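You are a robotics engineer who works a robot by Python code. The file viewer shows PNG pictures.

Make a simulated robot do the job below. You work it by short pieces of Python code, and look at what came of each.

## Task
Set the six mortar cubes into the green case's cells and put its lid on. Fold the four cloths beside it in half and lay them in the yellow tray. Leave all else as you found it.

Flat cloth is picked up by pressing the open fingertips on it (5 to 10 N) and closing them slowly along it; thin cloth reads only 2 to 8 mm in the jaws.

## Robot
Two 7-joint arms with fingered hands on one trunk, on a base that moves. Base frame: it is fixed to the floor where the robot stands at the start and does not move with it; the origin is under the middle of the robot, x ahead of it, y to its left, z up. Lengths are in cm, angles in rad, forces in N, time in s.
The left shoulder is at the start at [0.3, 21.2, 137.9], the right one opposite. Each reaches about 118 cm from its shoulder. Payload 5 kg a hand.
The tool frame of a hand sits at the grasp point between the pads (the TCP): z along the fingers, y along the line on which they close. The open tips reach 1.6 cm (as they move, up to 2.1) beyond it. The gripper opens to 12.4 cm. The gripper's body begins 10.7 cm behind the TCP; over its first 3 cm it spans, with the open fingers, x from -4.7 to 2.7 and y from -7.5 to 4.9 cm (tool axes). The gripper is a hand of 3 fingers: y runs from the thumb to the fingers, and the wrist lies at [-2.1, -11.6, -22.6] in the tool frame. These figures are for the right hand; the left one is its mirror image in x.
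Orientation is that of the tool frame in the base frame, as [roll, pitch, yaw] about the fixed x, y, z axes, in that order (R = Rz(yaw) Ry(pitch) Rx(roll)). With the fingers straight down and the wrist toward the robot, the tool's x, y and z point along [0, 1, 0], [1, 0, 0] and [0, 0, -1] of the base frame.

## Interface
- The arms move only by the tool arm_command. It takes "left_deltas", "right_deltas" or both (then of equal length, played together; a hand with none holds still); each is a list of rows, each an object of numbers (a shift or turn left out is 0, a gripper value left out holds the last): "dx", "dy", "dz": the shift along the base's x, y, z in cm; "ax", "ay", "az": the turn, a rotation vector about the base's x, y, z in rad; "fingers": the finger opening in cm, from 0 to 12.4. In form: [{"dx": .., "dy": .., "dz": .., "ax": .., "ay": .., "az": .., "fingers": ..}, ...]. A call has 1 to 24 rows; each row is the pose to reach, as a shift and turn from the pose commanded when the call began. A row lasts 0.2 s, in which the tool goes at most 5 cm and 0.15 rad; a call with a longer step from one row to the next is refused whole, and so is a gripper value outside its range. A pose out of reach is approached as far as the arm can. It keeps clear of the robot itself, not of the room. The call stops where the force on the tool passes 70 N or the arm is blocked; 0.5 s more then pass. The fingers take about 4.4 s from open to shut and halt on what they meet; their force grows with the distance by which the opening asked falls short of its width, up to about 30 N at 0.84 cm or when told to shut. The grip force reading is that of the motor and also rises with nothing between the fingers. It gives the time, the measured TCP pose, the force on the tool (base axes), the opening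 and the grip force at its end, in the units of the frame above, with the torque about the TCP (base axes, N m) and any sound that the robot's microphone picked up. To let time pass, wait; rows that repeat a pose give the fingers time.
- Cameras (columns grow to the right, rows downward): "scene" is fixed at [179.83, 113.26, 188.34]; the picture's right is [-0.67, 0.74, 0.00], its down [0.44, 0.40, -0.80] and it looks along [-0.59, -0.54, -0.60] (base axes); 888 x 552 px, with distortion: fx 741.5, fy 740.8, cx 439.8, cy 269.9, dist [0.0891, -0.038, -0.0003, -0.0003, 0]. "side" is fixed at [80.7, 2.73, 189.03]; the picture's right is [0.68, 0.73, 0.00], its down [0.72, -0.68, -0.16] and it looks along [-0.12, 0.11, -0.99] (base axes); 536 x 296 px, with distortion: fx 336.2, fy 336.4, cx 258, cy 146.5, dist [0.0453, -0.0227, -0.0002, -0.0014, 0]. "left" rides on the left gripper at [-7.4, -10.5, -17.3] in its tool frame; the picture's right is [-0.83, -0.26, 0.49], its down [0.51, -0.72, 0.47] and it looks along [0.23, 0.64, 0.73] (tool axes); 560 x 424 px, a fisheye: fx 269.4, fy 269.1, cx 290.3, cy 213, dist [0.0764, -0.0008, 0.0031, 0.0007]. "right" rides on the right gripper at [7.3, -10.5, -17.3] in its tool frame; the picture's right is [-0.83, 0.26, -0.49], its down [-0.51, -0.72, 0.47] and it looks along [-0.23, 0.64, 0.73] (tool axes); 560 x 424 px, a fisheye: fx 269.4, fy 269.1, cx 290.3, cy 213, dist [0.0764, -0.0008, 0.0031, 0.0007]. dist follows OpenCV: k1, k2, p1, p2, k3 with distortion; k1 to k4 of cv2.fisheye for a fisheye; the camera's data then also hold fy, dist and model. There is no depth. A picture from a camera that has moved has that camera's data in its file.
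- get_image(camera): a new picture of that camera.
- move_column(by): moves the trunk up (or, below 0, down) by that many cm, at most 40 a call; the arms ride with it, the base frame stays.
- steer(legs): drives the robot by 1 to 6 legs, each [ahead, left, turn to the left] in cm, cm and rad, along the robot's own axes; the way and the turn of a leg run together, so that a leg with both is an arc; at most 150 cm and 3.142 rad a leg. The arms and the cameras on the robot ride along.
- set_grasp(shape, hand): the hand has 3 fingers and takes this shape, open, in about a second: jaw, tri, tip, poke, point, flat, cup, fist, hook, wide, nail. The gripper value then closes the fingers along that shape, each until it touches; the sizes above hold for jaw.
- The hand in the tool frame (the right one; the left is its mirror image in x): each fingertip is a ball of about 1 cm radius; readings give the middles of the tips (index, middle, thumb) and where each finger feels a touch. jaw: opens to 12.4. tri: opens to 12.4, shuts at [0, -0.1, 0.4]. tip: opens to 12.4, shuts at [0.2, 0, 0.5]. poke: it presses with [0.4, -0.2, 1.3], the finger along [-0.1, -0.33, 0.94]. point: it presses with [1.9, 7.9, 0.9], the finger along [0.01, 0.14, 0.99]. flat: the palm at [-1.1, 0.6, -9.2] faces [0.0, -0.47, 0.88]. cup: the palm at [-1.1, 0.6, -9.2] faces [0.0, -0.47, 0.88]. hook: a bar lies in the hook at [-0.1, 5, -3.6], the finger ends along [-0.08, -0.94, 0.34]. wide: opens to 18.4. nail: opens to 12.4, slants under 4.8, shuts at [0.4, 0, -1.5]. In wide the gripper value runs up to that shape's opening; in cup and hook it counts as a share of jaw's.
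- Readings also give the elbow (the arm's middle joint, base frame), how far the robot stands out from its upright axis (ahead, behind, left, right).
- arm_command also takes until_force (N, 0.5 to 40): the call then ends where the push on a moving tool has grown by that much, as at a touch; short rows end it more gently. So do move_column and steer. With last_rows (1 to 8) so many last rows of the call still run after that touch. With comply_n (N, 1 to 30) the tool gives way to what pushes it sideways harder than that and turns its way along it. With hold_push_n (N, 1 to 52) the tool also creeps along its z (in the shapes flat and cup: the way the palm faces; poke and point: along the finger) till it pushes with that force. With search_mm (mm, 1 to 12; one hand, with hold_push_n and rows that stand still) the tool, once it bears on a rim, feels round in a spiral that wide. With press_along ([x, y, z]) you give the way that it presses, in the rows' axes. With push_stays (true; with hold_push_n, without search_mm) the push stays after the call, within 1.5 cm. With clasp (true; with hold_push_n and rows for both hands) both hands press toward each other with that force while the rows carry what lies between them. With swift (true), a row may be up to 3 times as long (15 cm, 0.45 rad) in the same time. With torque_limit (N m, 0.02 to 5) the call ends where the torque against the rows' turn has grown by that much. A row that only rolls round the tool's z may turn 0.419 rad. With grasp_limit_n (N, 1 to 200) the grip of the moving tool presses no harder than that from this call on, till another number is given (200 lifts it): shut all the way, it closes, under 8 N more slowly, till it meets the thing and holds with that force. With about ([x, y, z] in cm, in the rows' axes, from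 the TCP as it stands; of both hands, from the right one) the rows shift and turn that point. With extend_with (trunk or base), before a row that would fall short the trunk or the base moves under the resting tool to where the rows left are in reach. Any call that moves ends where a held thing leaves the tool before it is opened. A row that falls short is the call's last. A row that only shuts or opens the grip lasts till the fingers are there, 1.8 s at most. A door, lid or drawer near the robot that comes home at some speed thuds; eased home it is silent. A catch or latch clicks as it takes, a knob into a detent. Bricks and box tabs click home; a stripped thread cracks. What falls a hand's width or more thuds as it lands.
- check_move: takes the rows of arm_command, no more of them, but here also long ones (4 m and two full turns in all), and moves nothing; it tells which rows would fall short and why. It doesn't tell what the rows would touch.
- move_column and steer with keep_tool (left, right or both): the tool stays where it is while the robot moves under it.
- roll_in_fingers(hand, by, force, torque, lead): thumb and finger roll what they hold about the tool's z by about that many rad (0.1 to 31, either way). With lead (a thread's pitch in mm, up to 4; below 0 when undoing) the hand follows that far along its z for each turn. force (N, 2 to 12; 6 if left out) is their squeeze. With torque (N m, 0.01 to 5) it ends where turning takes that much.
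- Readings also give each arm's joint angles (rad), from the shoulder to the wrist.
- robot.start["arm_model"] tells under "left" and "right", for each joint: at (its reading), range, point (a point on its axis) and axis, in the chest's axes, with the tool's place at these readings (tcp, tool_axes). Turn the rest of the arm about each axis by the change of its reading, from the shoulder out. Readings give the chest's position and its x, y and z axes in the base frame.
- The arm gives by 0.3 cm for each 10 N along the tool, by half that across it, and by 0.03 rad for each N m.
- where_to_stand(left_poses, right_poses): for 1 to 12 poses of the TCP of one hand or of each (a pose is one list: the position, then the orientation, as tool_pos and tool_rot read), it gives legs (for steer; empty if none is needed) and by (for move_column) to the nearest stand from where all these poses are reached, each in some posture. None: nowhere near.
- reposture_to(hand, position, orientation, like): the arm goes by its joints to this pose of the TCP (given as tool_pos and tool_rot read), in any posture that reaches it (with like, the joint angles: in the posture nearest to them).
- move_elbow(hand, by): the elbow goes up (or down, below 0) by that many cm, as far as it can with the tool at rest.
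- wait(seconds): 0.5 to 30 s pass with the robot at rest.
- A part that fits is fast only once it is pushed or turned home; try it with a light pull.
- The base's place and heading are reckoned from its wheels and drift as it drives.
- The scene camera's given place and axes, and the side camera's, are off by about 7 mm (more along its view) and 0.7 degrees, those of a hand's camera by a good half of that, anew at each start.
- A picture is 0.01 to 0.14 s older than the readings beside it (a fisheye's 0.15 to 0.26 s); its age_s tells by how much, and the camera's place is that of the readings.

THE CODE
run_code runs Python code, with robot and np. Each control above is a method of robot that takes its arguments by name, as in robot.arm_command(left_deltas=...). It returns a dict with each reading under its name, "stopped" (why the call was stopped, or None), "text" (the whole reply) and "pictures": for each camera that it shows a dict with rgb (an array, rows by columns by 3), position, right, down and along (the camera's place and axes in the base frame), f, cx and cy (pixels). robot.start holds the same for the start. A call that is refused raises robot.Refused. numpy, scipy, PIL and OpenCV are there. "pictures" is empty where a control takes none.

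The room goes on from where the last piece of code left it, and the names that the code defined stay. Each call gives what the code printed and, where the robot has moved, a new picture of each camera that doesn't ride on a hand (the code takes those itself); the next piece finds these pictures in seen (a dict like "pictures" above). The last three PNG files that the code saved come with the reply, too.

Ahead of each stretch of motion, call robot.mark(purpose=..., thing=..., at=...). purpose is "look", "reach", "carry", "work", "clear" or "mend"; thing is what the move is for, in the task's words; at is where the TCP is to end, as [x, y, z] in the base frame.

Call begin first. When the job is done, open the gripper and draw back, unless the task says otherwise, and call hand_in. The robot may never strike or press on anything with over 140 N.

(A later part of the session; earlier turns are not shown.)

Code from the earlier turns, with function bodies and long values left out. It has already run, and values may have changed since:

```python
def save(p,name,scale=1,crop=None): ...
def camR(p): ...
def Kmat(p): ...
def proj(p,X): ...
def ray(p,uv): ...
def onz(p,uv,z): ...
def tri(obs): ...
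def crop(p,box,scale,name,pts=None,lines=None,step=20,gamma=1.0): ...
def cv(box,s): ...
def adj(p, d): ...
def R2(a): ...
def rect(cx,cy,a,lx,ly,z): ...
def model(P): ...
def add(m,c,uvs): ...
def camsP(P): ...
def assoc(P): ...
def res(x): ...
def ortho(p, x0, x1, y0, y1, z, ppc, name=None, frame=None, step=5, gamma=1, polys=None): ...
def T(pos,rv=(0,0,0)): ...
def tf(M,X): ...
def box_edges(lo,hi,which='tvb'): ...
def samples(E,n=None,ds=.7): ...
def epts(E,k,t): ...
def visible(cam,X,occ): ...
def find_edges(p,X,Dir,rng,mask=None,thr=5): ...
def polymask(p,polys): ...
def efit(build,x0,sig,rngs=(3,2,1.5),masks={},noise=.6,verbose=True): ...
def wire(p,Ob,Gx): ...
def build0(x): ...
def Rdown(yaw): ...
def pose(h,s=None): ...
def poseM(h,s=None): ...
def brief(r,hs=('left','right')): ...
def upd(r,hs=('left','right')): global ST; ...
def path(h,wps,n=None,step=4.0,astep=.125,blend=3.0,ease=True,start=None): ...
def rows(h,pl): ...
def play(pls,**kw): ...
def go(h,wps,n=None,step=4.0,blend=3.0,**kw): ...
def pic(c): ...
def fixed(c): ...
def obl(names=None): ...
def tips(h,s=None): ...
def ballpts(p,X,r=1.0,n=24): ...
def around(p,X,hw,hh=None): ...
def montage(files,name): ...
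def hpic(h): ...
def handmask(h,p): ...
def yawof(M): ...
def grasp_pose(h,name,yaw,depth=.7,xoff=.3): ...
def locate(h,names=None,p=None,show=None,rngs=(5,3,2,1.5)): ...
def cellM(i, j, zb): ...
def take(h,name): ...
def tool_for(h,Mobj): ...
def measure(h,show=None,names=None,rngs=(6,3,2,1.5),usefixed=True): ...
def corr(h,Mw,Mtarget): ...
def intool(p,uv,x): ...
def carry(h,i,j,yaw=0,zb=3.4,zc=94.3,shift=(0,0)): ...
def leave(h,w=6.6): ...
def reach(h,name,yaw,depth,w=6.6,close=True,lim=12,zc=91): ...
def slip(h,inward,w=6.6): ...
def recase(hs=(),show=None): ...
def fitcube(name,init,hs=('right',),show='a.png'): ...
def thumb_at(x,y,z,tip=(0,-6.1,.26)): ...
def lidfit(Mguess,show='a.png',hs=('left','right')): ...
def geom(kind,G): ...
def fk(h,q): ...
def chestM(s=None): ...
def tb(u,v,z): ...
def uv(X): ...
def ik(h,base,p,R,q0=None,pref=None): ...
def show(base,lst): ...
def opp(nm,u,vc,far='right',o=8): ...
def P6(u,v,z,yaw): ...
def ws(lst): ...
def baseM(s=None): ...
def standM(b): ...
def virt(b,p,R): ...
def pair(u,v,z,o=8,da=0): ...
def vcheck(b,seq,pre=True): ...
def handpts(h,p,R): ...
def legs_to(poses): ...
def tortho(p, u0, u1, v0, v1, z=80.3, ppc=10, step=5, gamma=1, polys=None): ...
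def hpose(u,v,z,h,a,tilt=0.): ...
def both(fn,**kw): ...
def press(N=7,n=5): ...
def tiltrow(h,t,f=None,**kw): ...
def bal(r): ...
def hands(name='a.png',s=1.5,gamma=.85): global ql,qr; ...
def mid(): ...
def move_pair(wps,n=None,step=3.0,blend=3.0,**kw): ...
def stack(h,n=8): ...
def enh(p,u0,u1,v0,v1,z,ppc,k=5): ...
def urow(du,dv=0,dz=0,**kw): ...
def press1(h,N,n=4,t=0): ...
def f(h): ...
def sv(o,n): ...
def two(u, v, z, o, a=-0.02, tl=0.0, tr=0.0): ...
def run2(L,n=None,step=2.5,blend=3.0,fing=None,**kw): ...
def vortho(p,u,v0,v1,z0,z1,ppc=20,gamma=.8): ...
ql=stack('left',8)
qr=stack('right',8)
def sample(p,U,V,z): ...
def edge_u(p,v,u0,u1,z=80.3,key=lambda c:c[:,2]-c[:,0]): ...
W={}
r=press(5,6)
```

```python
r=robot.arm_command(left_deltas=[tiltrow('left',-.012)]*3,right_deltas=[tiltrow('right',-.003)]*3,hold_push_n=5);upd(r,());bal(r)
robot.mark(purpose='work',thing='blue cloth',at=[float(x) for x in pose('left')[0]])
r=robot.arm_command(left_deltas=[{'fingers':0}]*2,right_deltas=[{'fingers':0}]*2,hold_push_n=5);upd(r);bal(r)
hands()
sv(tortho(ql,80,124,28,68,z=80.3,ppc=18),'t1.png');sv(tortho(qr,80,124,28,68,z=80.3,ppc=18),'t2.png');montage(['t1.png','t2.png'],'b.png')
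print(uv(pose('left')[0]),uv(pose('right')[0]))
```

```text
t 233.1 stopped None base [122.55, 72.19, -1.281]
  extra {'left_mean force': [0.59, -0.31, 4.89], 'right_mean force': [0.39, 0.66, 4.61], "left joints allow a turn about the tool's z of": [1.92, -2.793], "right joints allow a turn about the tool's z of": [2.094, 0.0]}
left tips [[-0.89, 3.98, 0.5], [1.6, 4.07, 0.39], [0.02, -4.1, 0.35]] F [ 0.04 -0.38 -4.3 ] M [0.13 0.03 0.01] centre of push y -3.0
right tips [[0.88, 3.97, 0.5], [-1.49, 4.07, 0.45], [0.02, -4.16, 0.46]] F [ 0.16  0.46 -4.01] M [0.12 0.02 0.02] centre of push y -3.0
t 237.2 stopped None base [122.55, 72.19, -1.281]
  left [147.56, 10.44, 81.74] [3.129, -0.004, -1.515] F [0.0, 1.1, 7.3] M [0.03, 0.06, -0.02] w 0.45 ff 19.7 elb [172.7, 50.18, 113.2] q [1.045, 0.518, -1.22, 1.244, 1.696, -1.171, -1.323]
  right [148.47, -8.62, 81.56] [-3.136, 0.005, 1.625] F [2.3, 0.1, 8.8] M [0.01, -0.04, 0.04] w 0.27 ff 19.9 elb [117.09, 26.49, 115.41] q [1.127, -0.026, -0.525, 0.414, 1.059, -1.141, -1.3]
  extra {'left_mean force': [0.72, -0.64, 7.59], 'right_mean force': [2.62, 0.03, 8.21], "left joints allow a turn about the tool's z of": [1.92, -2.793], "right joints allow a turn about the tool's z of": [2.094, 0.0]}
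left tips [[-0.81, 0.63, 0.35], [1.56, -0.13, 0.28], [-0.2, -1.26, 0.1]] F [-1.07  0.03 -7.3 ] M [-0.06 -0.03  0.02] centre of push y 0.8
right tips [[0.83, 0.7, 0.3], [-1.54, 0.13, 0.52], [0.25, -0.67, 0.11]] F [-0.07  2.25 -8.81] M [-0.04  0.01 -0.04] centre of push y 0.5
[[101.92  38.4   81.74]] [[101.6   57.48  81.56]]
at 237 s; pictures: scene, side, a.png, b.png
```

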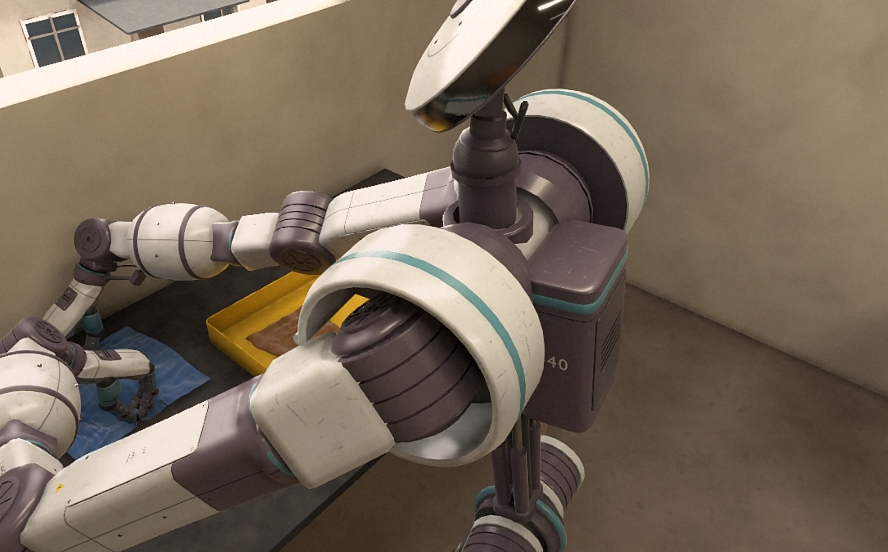

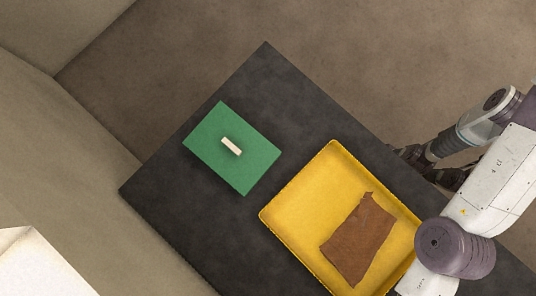

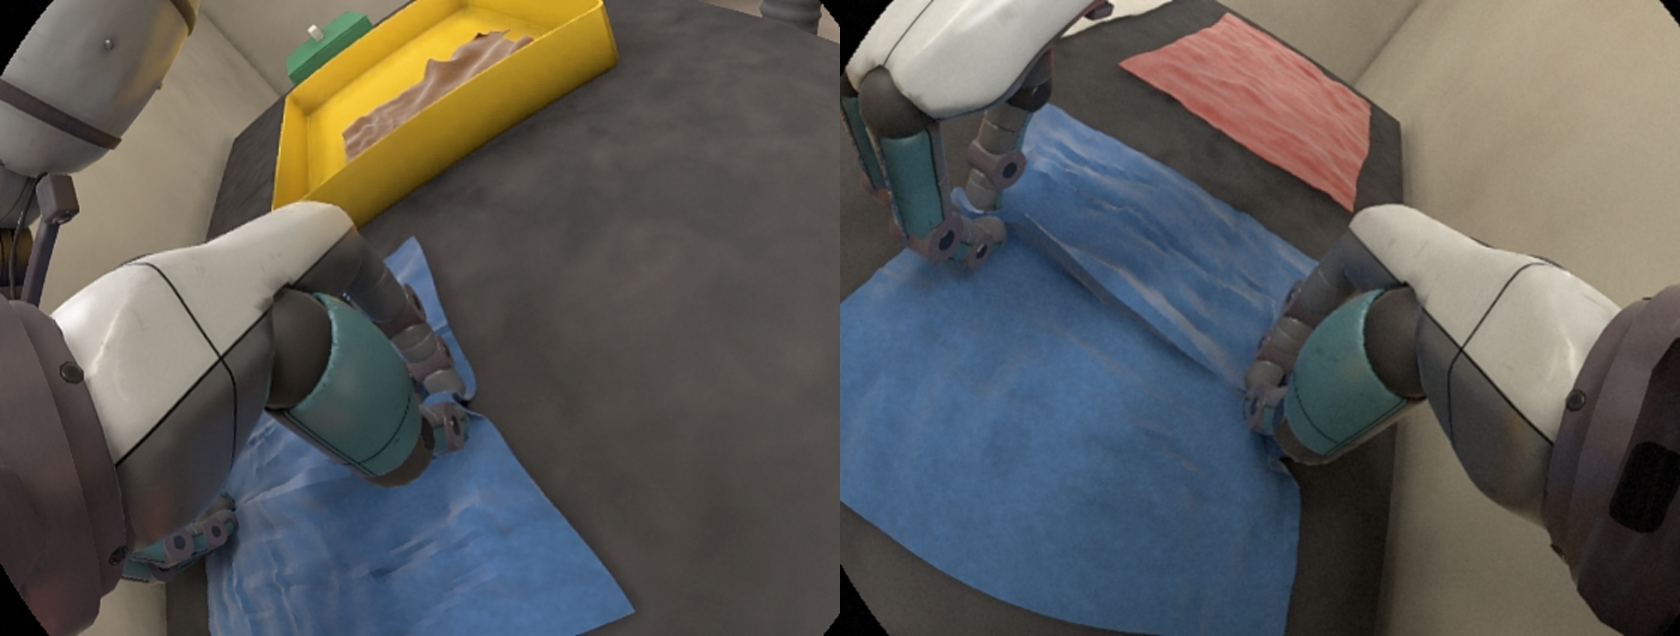

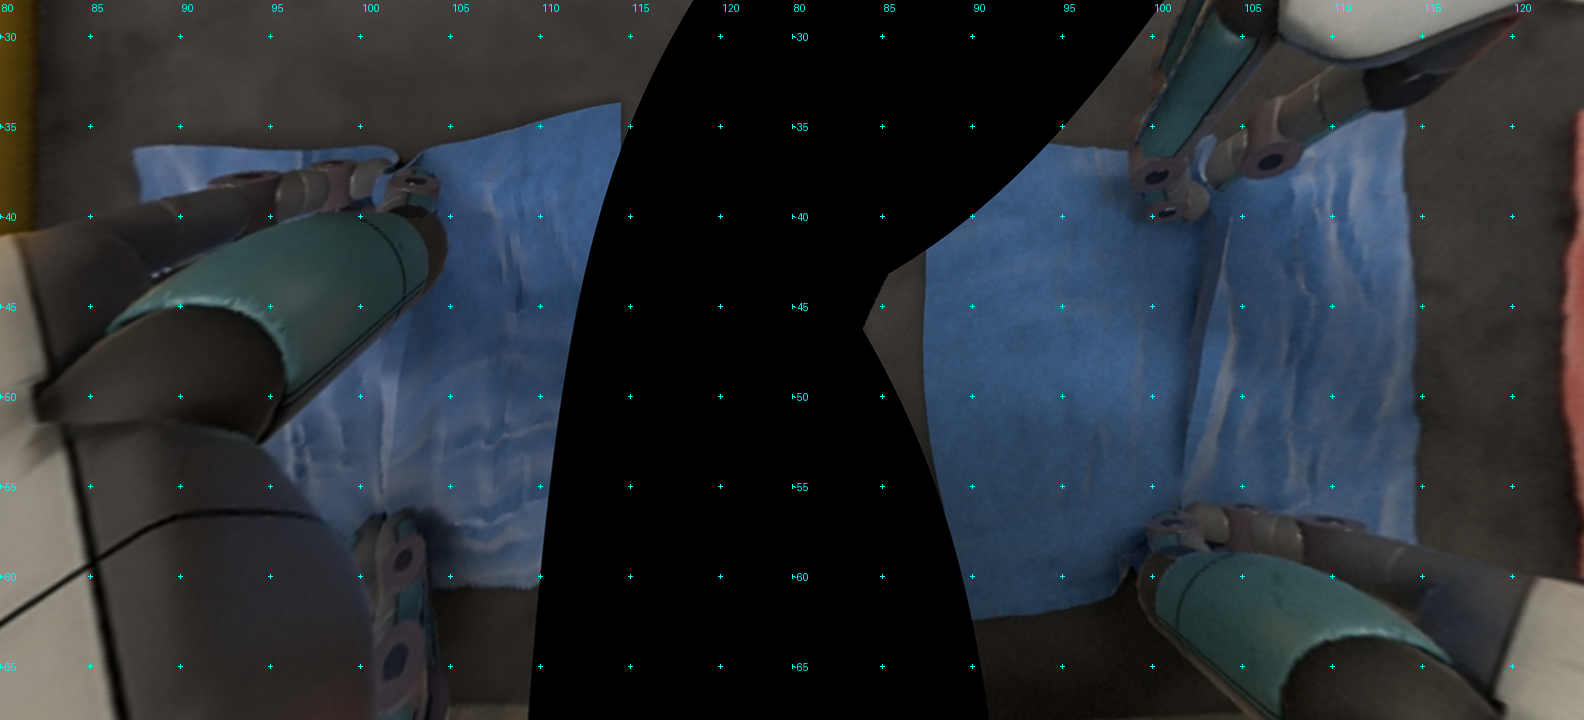

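```python
m=mid();print(m)
robot.mark(purpose='carry',thing='blue cloth',at=[float(x) for x in tb(47.2,18.7,83.4)])
r=move_pair([(m[0],m[1],88,0),(m[0]-.5,m[1]-1,97,0),(95,42,104,0),(72,29,104,0),(65.5,28.2,100.5,0)],step=3.0,blend=4)
hands()
print(mid())
```

```text
[101.76  47.94  81.65]
t 238.7 stopped stopped in row 4 (right hand): the held thing left the tool; the commanded pose is now the measured one base [122.56, 72.19, -1.281]
  left [147.51, 10.56, 89.75] [3.131, -0.004, -1.513] F [0.2, -0.1, 0.2] M [0.0, 0.01, 0.0] w 0.42 ff 20.0 elb [175.21, 50.4, 116.3] q [1.112, 0.576, -1.201, 1.382, 1.705, -1.227, -1.203]
  right [148.13, -8.37, 89.38] [-3.134, 0.004, 1.623] F [0.4, -0.2, -0.2] M [0.02, 0.03, 0.03] w 0.26 ff 2.9 elb [113.19, 26.39, 113.3] q [1.08, 0.054, -0.538, 0.737, 1.021, -1.29, -1.093]
  extra {"left joints allow a turn about the tool's z of": [2.094, -2.618], "right joints allow a turn about the tool's z of": [2.094, -0.349], 'stopped in row 4 (right hand)': 'the held thing left the tool; the commanded pose is now the measured one'}
[101.58  47.74  89.56]
at 239 s; pictures: scene, side, a.png
```

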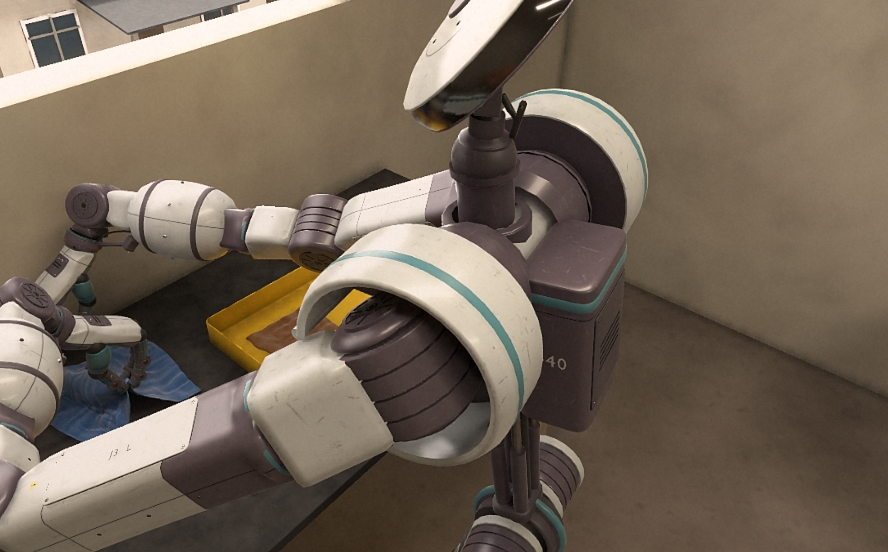

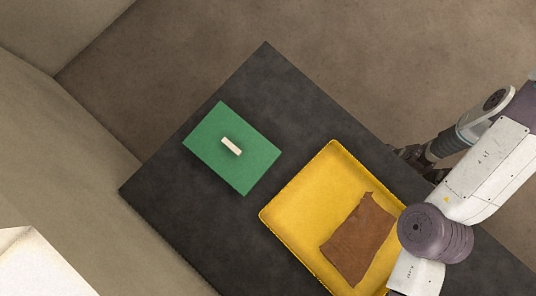

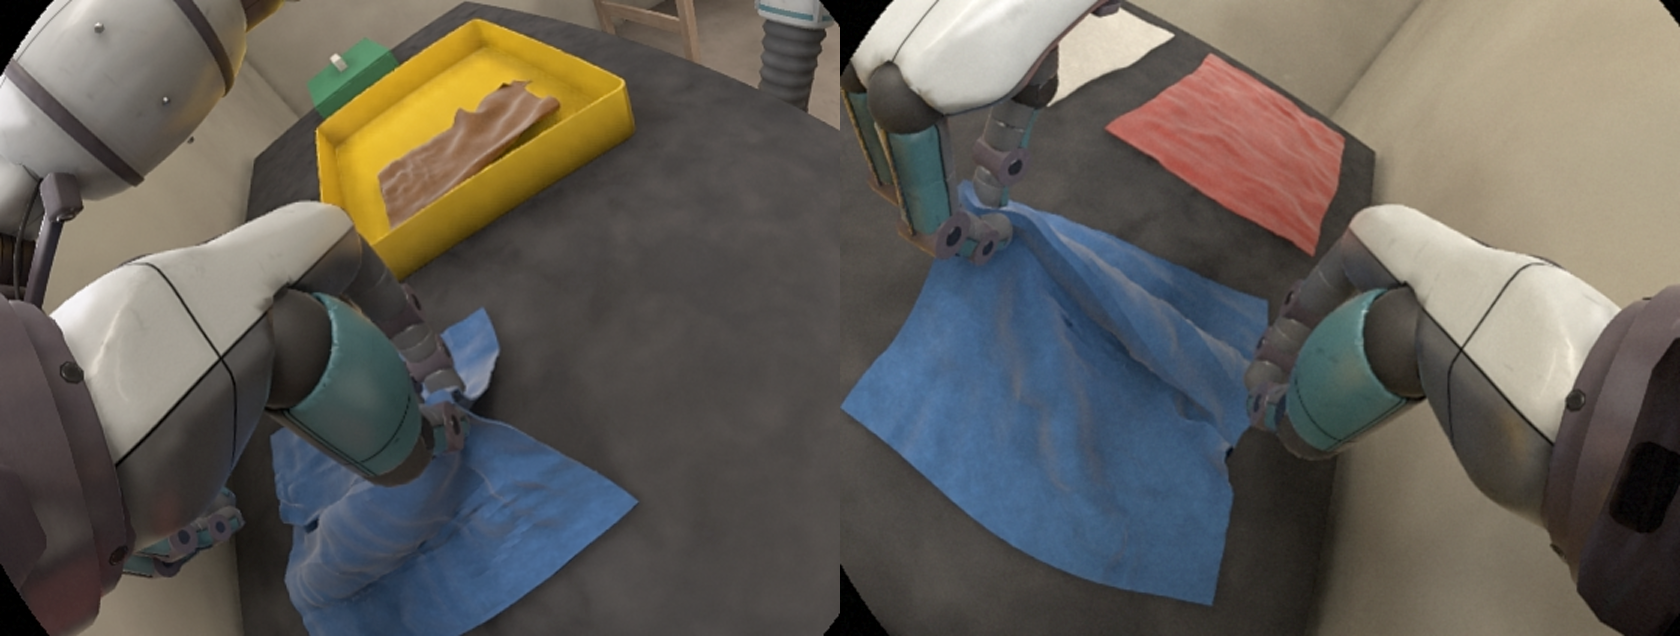

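```python
ql=stack('left',6);qr=stack('right',6)
ql['rgb']=ql['rgb'].astype(np.uint8);qr['rgb']=qr['rgb'].astype(np.uint8)
sv(tortho(ql,82,122,30,66,z=80.3,ppc=20,gamma=.8),'t1.png');sv(tortho(qr,82,122,30,66,z=80.3,ppc=20,gamma=.8),'t2.png');montage(['t1.png','t2.png'],'a.png')
crop(ql,(160,250,440,424),4,'t1.png',step=20,gamma=.8);crop(qr,(150,170,330,410),3,'t2.png',step=20,gamma=.8);montage(['t1.png','t2.png'],'b.png')
sc=fixed('scene');crop(sc,(20,300,240,470),5,'c.png',step=0,gamma=.8)
print(uv(pose('left')[0]),uv(pose('right')[0]),uv(ql['position']),uv(qr['position']))
```

```text
[[101.87  38.27  89.75]] [[101.28  57.21  89.38]] [[112.37  31.25 106.61]] [[ 90.46  49.96 107.52]]
at 239 s; pictures: a.png, b.png, c.png
```

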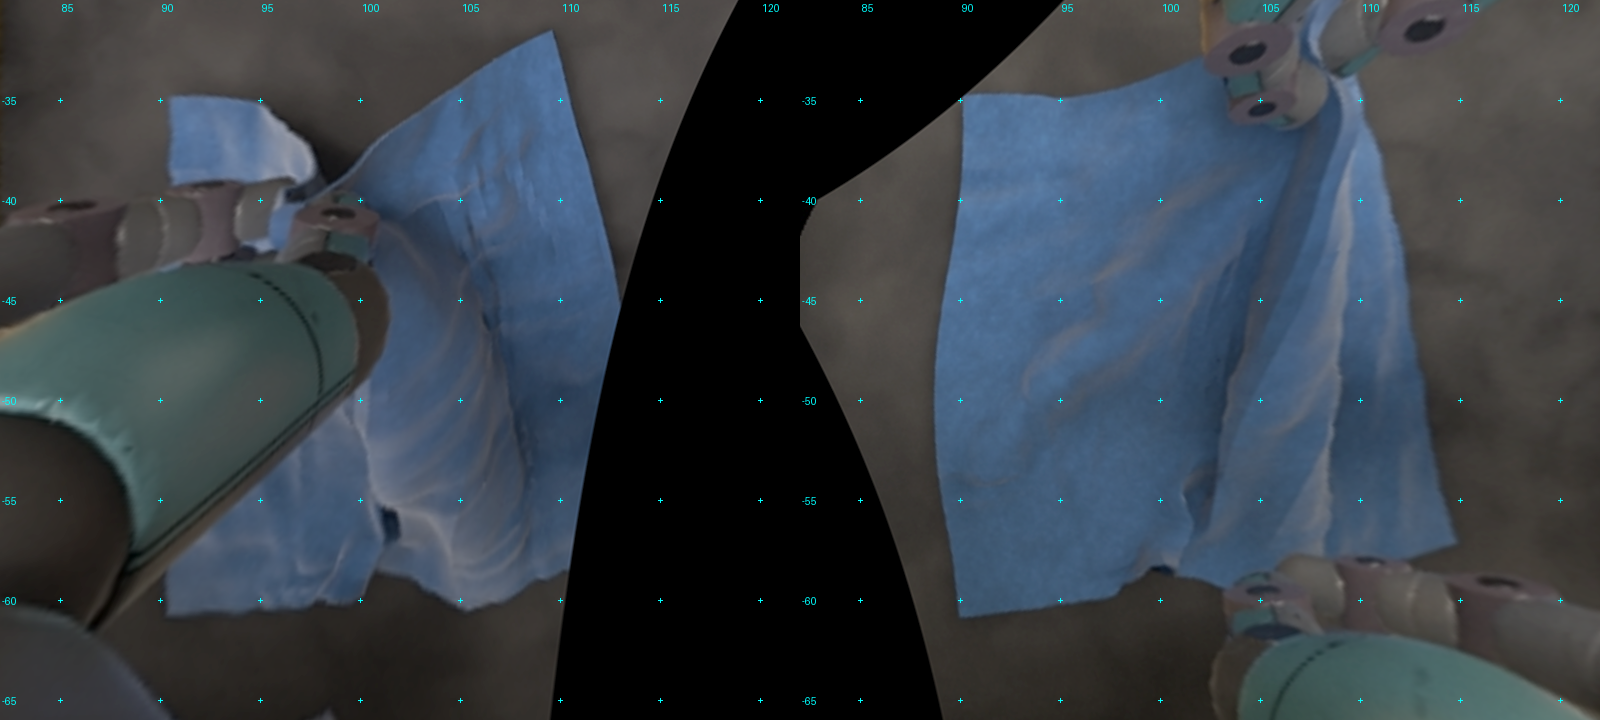

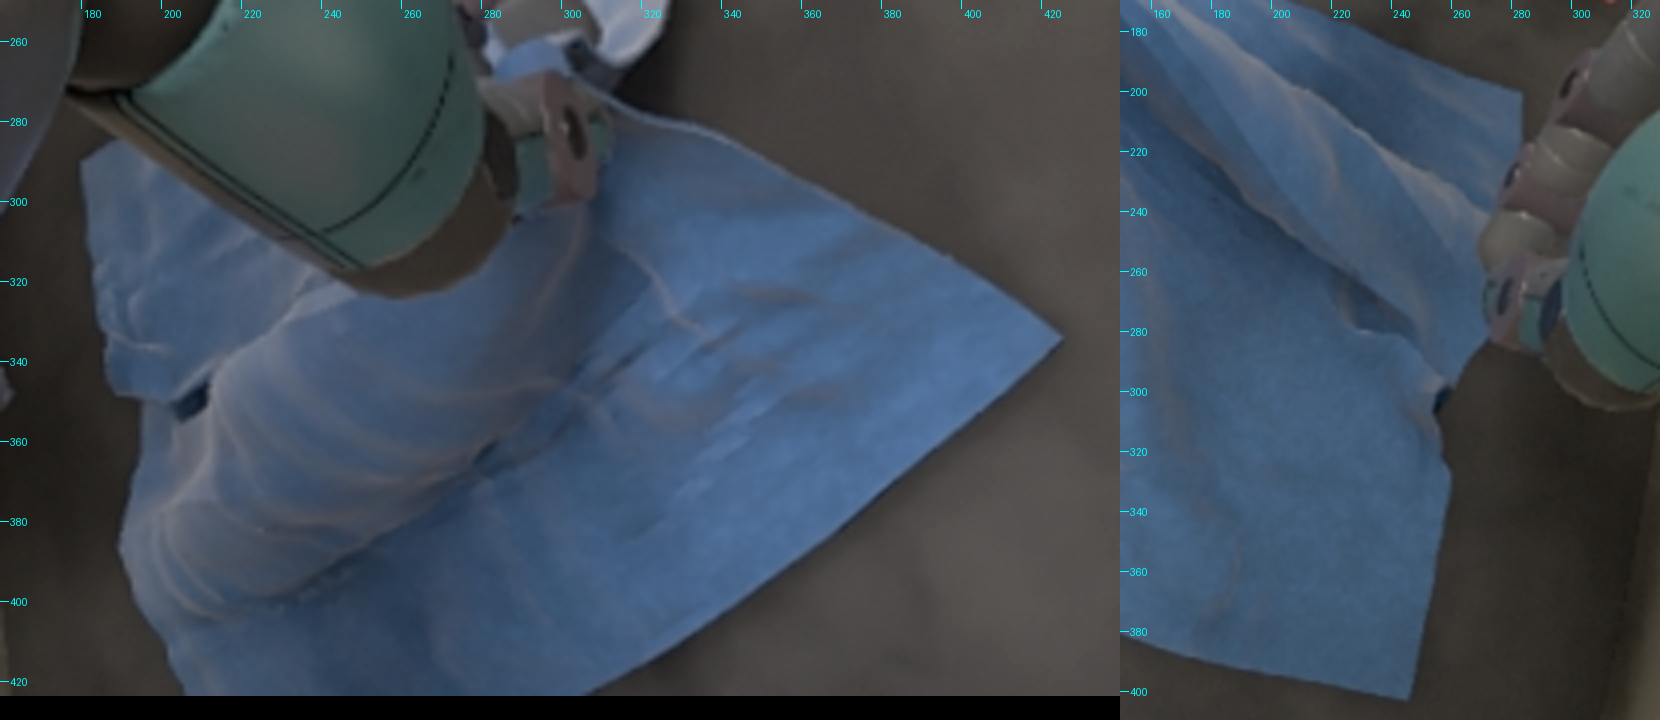

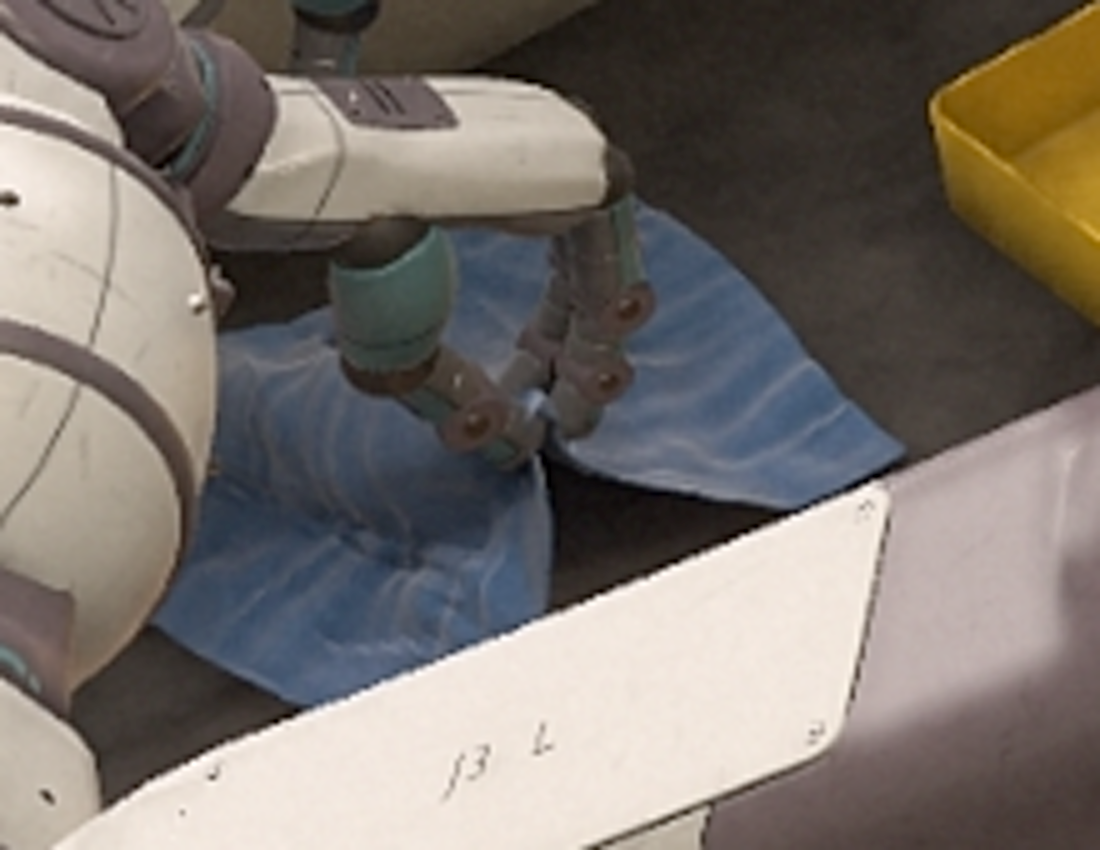

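```python
g=hpose(103,55.2,82.4,'right',.07,.011);p,R=pose('left');pr,Rr=pose('right')
robot.mark(purpose='mend',thing='blue cloth',at=[float(x) for x in g[0]])
WR=[(g[0]+[0,0,5],g[1],7.6),(g[0],g[1],8.0)];n=len(path('right',WR,step=2.5,blend=1.5))
r=play({'right':path('right',WR,n=n,step=2.5,blend=1.5),'left':path('left',[(p+[0,0,-3.5],R)],n=n)})
r=press1('right',5,5)
r=robot.arm_command(right_deltas=[{'fingers':12.4}]*2,hold_push_n=5);upd(r);bal(r)
hands()
sv(tortho(ql,82,122,30,66,z=80.3,ppc=20,gamma=.8),'t1.png');sv(tortho(qr,82,122,30,66,z=80.3,ppc=20,gamma=.8),'t2.png');montage(['t1.png','t2.png'],'b.png')
```

```text
t 243.3 stopped None base [122.55, 72.19, -1.281]
  right [149.71, -6.47, 82.9] [-3.133, 0.009, 1.702] F [0.5, -0.2, -0.5] M [0.03, 0.04, 0.05] w 7.97 ff 0.2 elb [115.99, 27.39, 113.19] q [1.077, -0.009, -0.539, 0.569, 1.035, -1.22, -1.262]
  left [147.43, 10.39, 86.61] [3.136, -0.009, -1.513] F [0.1, 0.1, 0.3] M [-0.03, 0.01, 0.0] w 0.42 ff 19.9 elb [174.2, 50.41, 114.89] q [1.08, 0.553, -1.203, 1.337, 1.686, -1.206, -1.241]
  extra {"left joints allow a turn about the tool's z of": [1.745, -2.269], "right joints allow a turn about the tool's z of": [1.745, 0.0]}
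t 244.7 stopped None base [122.55, 72.19, -1.281]
  right [149.76, -6.44, 81.76] [-3.133, 0.009, 1.702] F [0.3, 0.0, -0.2] M [0.0, 0.04, 0.03] w 7.97 ff 0.0 elb [116.62, 27.39, 113.49] q [1.084, -0.021, -0.536, 0.522, 1.038, -1.199, -1.292]
  extra {'left_mean force': [0.34, 0.18, 0.39], 'right_mean force': [0.48, -0.1, -0.52], "right joints allow a turn about the tool's z of": [1.571, 0.0]}
left tips [[-0.81, 0.63, 0.35], [1.56, -0.13, 0.28], [-0.2, -1.26, 0.1]] F [-0.08 -0.3  -0.3 ] M [-0.03  0.03 -0.  ] centre of push y 6.3
right tips [[0.84, 4.91, 0.56], [-1.53, 4.97, 0.52], [-0.1, -5.06, 0.45]] F [-0.04  0.3   0.2 ] M [ 0.04  0.   -0.03] centre of push y -7.9
t 249.3 stopped None base [122.55, 72.19, -1.281]
  left [147.44, 10.49, 86.69] [3.136, -0.009, -1.515] F [0.4, 0.3, 0.4] M [-0.06, 0.04, 0.02] w 0.42 ff 20.2 elb [174.19, 50.4, 115.0] q [1.08, 0.555, -1.203, 1.339, 1.684, -1.206, -1.241]
  right [149.91, -6.47, 81.34] [3.138, 0.01, 1.702] F [3.0, 0.2, 4.8] M [0.01, -0.42, 0.02] w 12.14 ff 0.0 elb [116.8, 27.39, 113.6] q [1.086, -0.026, -0.525, 0.501, 1.049, -1.185, -1.316]
  extra {'left_mean force': [0.32, 0.23, 0.48], 'right_mean force': [3.52, -0.01, 4.87], 'right_touch': [None, [-1.17, 7.36, 1.61], None], "right joints allow a turn about the tool's z of": [1.571, 0.0]}
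left tips [[-0.81, 0.63, 0.35], [1.56, -0.13, 0.28], [-0.2, -1.26, 0.1]] F [-0.27 -0.41 -0.4 ] M [-0.04  0.06 -0.02] centre of push y 8.6
right tips [[0.75, 7.15, 0.36], [-1.48, 7.06, 0.54], [-0.02, -7.31, 0.19]] F [-0.24  3.02 -4.79] M [-0.42 -0.04 -0.02] centre of push y 8.7
at 249 s; pictures: scene, side, a.png, b.png
```

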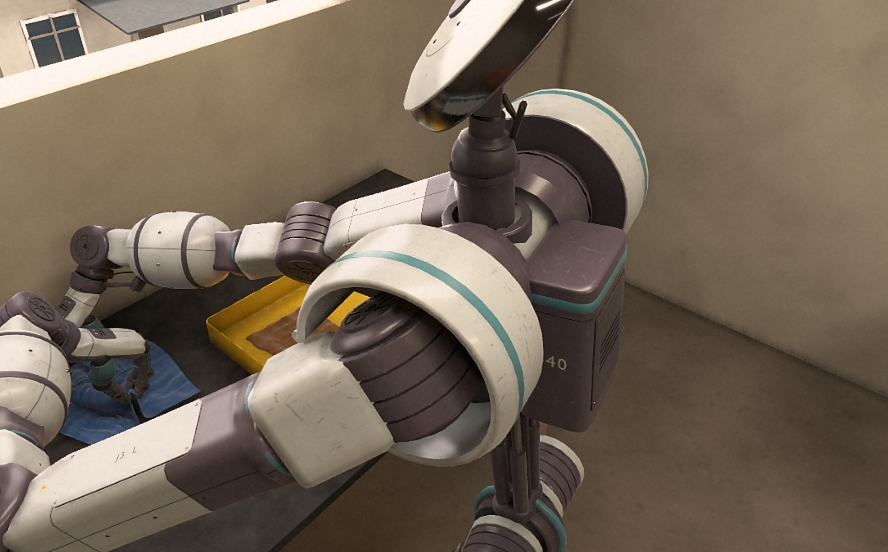

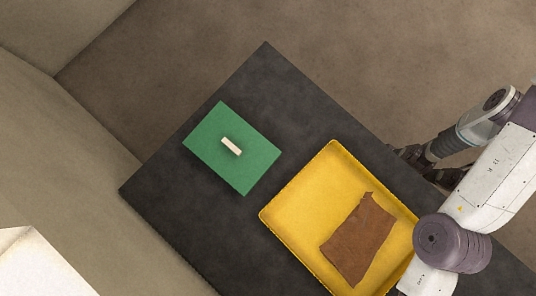

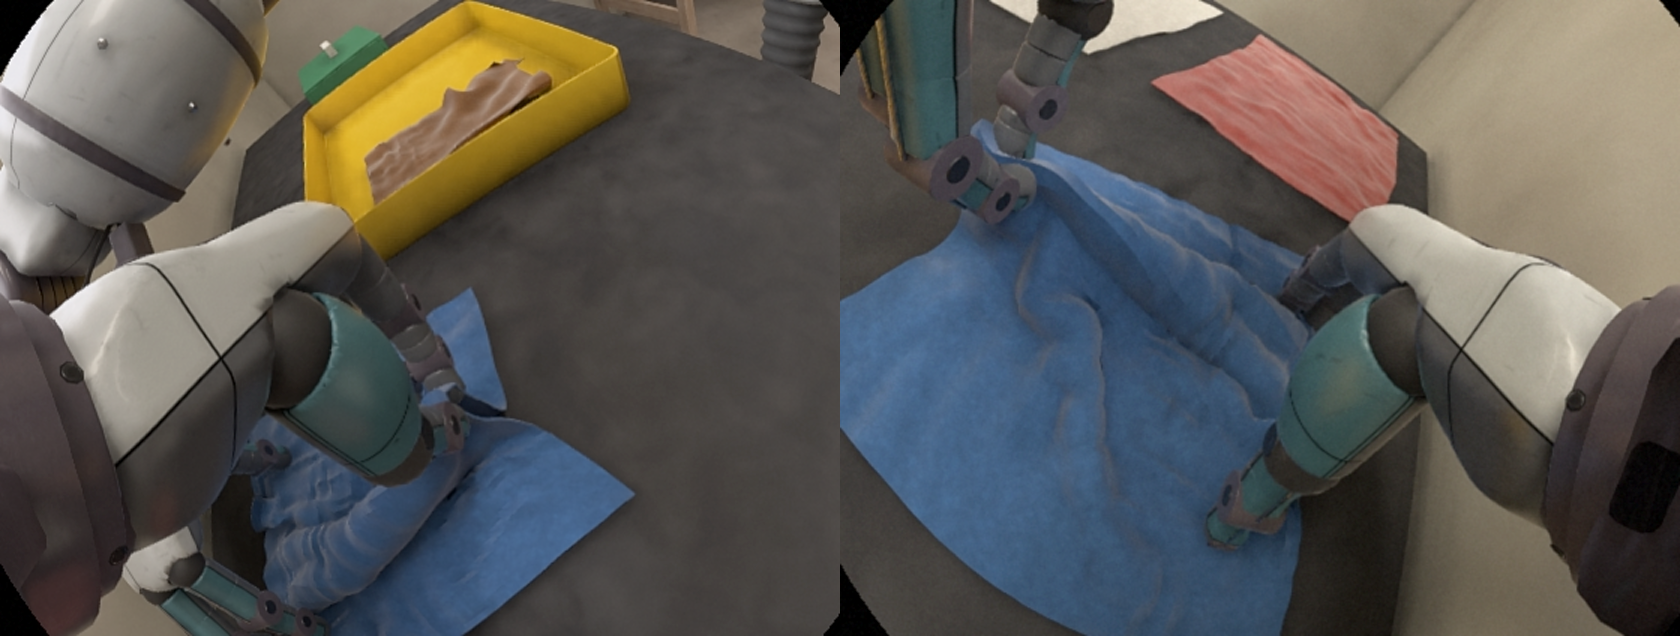

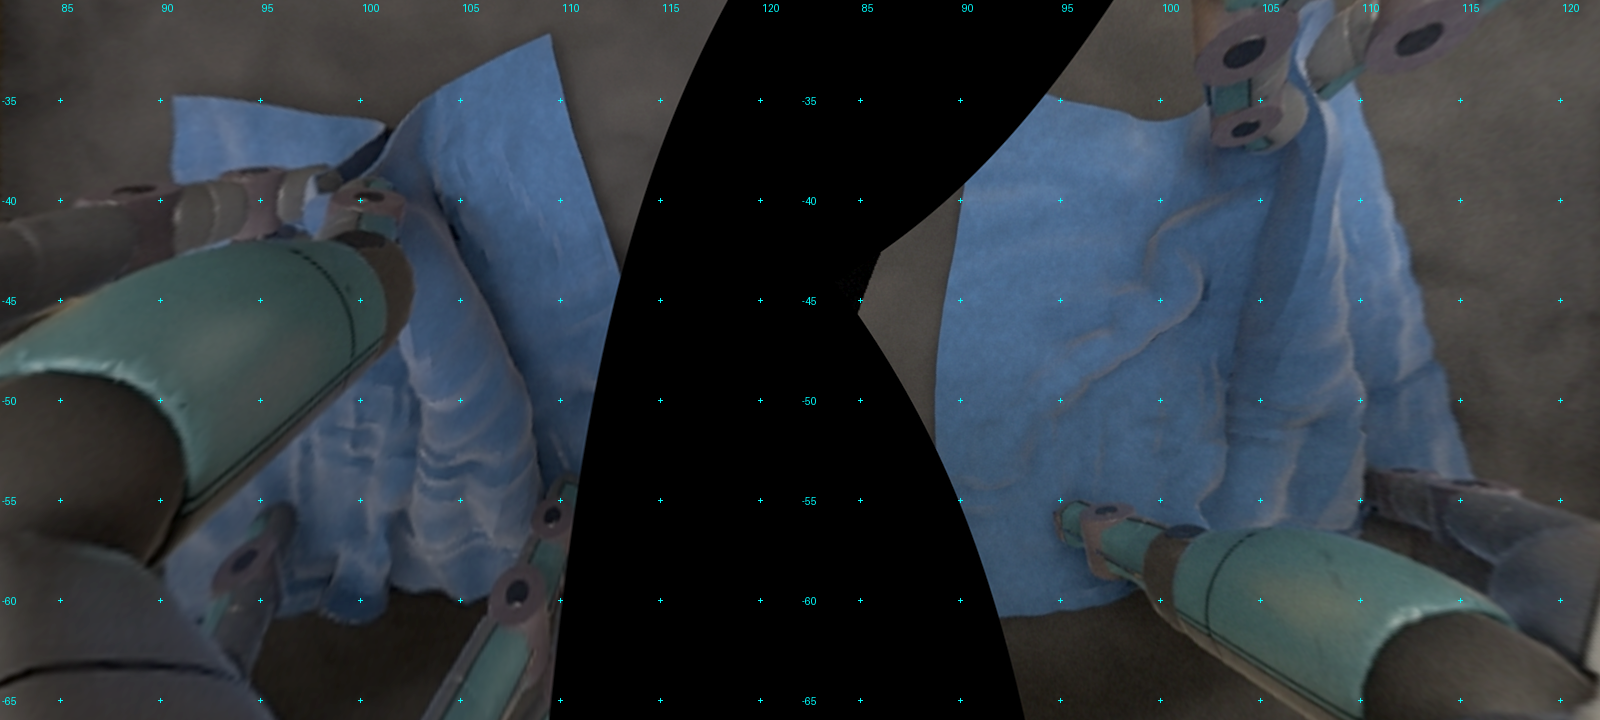

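```python
n=5
r=robot.arm_command(right_deltas=[urow(2.5*k/n,-.2*k/n) for k in range(1,n+1)],hold_push_n=4);upd(r,('right',))
p,R=pose('right');g=hpose(103.8,55.6,85.2,'right',.07,.011)
r=go('right',[(p+[0,0,3.2],R,11.5),(g[0],g[1],7.2)],step=2.5,blend=1)
hands()
sv(tortho(ql,82,122,30,66,z=80.3,ppc=20,gamma=.8),'t1.png');sv(tortho(qr,82,122,30,66,z=80.3,ppc=20,gamma=.8),'t2.png');montage(['t1.png','t2.png'],'b.png')
print(uv(pose('right')[0]))
```

```text
t 250.8 stopped None base [122.56, 72.19, -1.281]
  right [152.16, -6.17, 81.35] [3.142, 0.011, 1.7] F [-2.5, -0.2, 4.5] M [-0.02, -0.29, -0.01] w 12.14 ff 0.0 elb [119.31, 27.29, 115.52] q [1.127, -0.075, -0.524, 0.403, 1.044, -1.152, -1.337]
  extra {'right_touch': [None, [-1.18, 7.65, 1.51], None], "right joints allow a turn about the tool's z of": [1.396, 0.0]}
t 253.4 stopped None base [122.55, 72.19, -1.281]
  right [150.56, -6.51, 85.12] [-3.121, -0.008, 1.709] F [0.2, -0.5, -0.8] M [0.11, -0.04, 0.05] w 6.62 ff 0.0 elb [116.09, 26.3, 115.01] q [1.124, 0.002, -0.644, 0.56, 1.126, -1.229, -1.22]
  extra {"right joints allow a turn about the tool's z of": [1.222, 0.0]}
[[103.82  55.51  85.12]]
at 253 s; pictures: scene, side, a.png, b.png
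```

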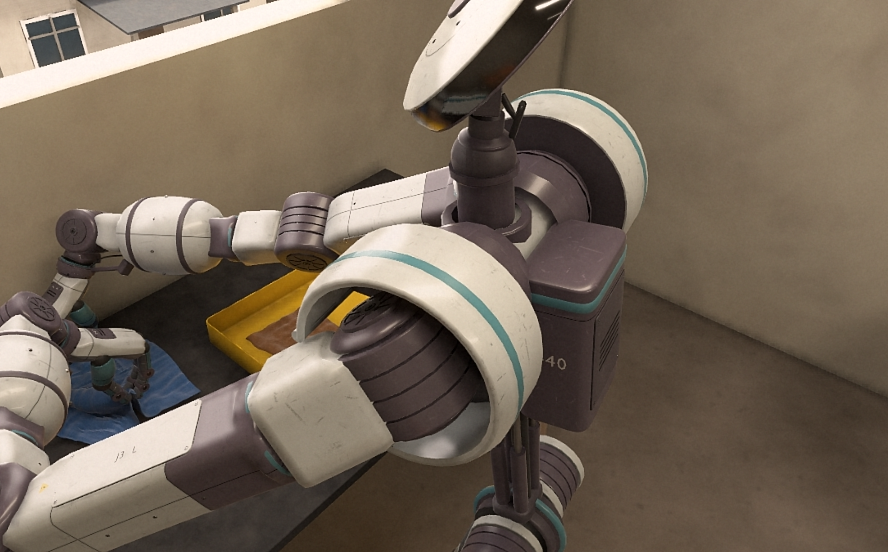

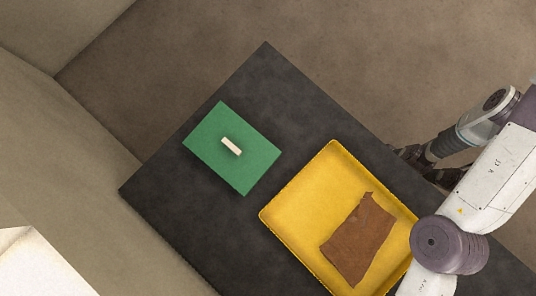

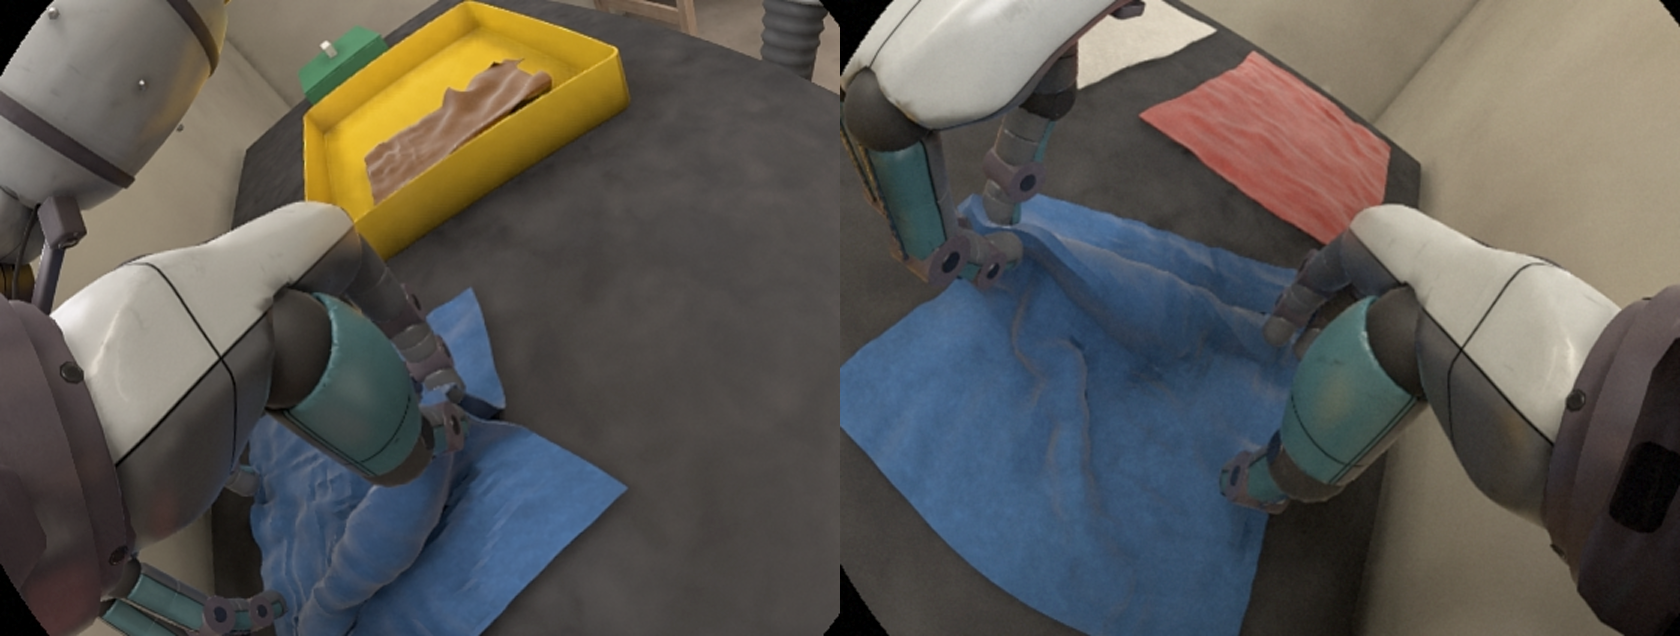

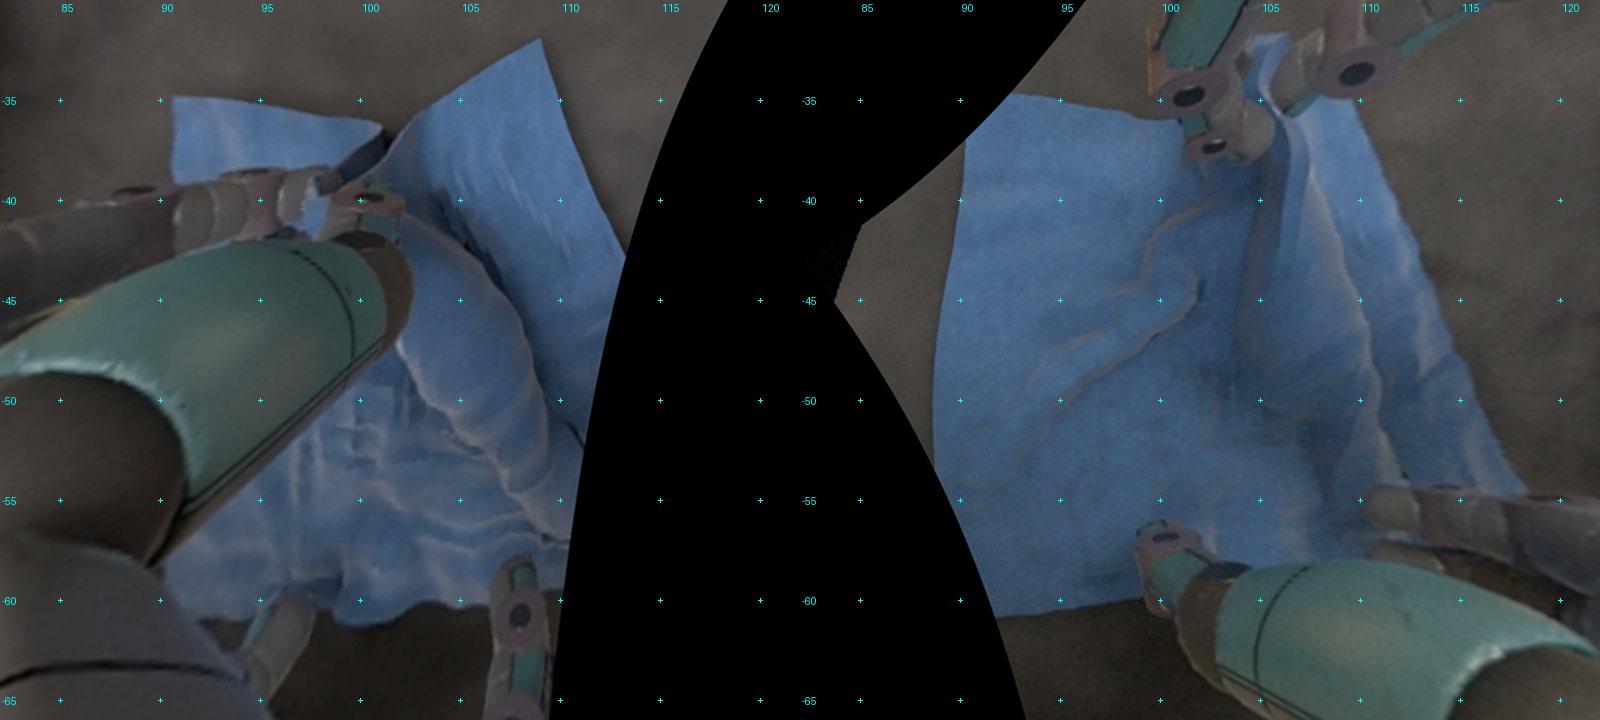

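```python
g=hpose(104.7,56.2,82.0,'right',.04,.010)
robot.mark(purpose='reach',thing='blue cloth',at=[float(x) for x in g[0]])
r=go('right',[(g[0]+[0,0,1.2],g[1],7.0),(g[0],g[1],7.0)],n=4,step=2,blend=1)
r=press1('right',5,6)
print(uv(pose('right')[0]))
```

```text
t 254.7 stopped None base [122.55, 72.19, -1.281]
  right [151.49, -7.12, 81.95] [-3.129, 0.002, 1.677] F [0.3, 0.0, -0.1] M [0.0, 0.04, 0.01] w 6.99 ff 0.0 elb [118.91, 26.18, 117.29] q [1.182, -0.049, -0.742, 0.354, 1.258, -1.11, -1.316]
  extra {"right joints allow a turn about the tool's z of": [1.571, 0.0]}
t 256.5 stopped None base [122.55, 72.19, -1.281]
  right [151.53, -7.15, 81.54] [-3.134, 0.003, 1.683] F [-0.2, 2.0, 6.0] M [0.0, -0.19, 0.14] w 6.9 ff 0.1 elb [120.1, 26.2, 118.31] q [1.203, -0.072, -0.726, 0.279, 1.271, -1.098, -1.368]
  extra {'left_mean force': [0.53, -0.06, 0.13], 'right_mean force': [0.1, 0.77, 3.46], "right joints allow a turn about the tool's z of": [1.571, 0.0]}
left tips [[-0.81, 0.63, 0.35], [1.56, -0.13, 0.28], [-0.2, -1.26, 0.1]] F [ 0.03 -0.5  -0.2 ] M [-0.04  0.01  0.01] centre of push y 8.1
right tips [[0.77, 4.34, 0.51], [-1.5, 4.41, 0.53], [-0.02, -4.64, 0.29]] F [ 1.99 -0.02 -6.01] M [-0.19 -0.02 -0.14] centre of push y 3.2
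[[104.75  56.21  81.54]]
at 256 s; pictures: scene, side
```

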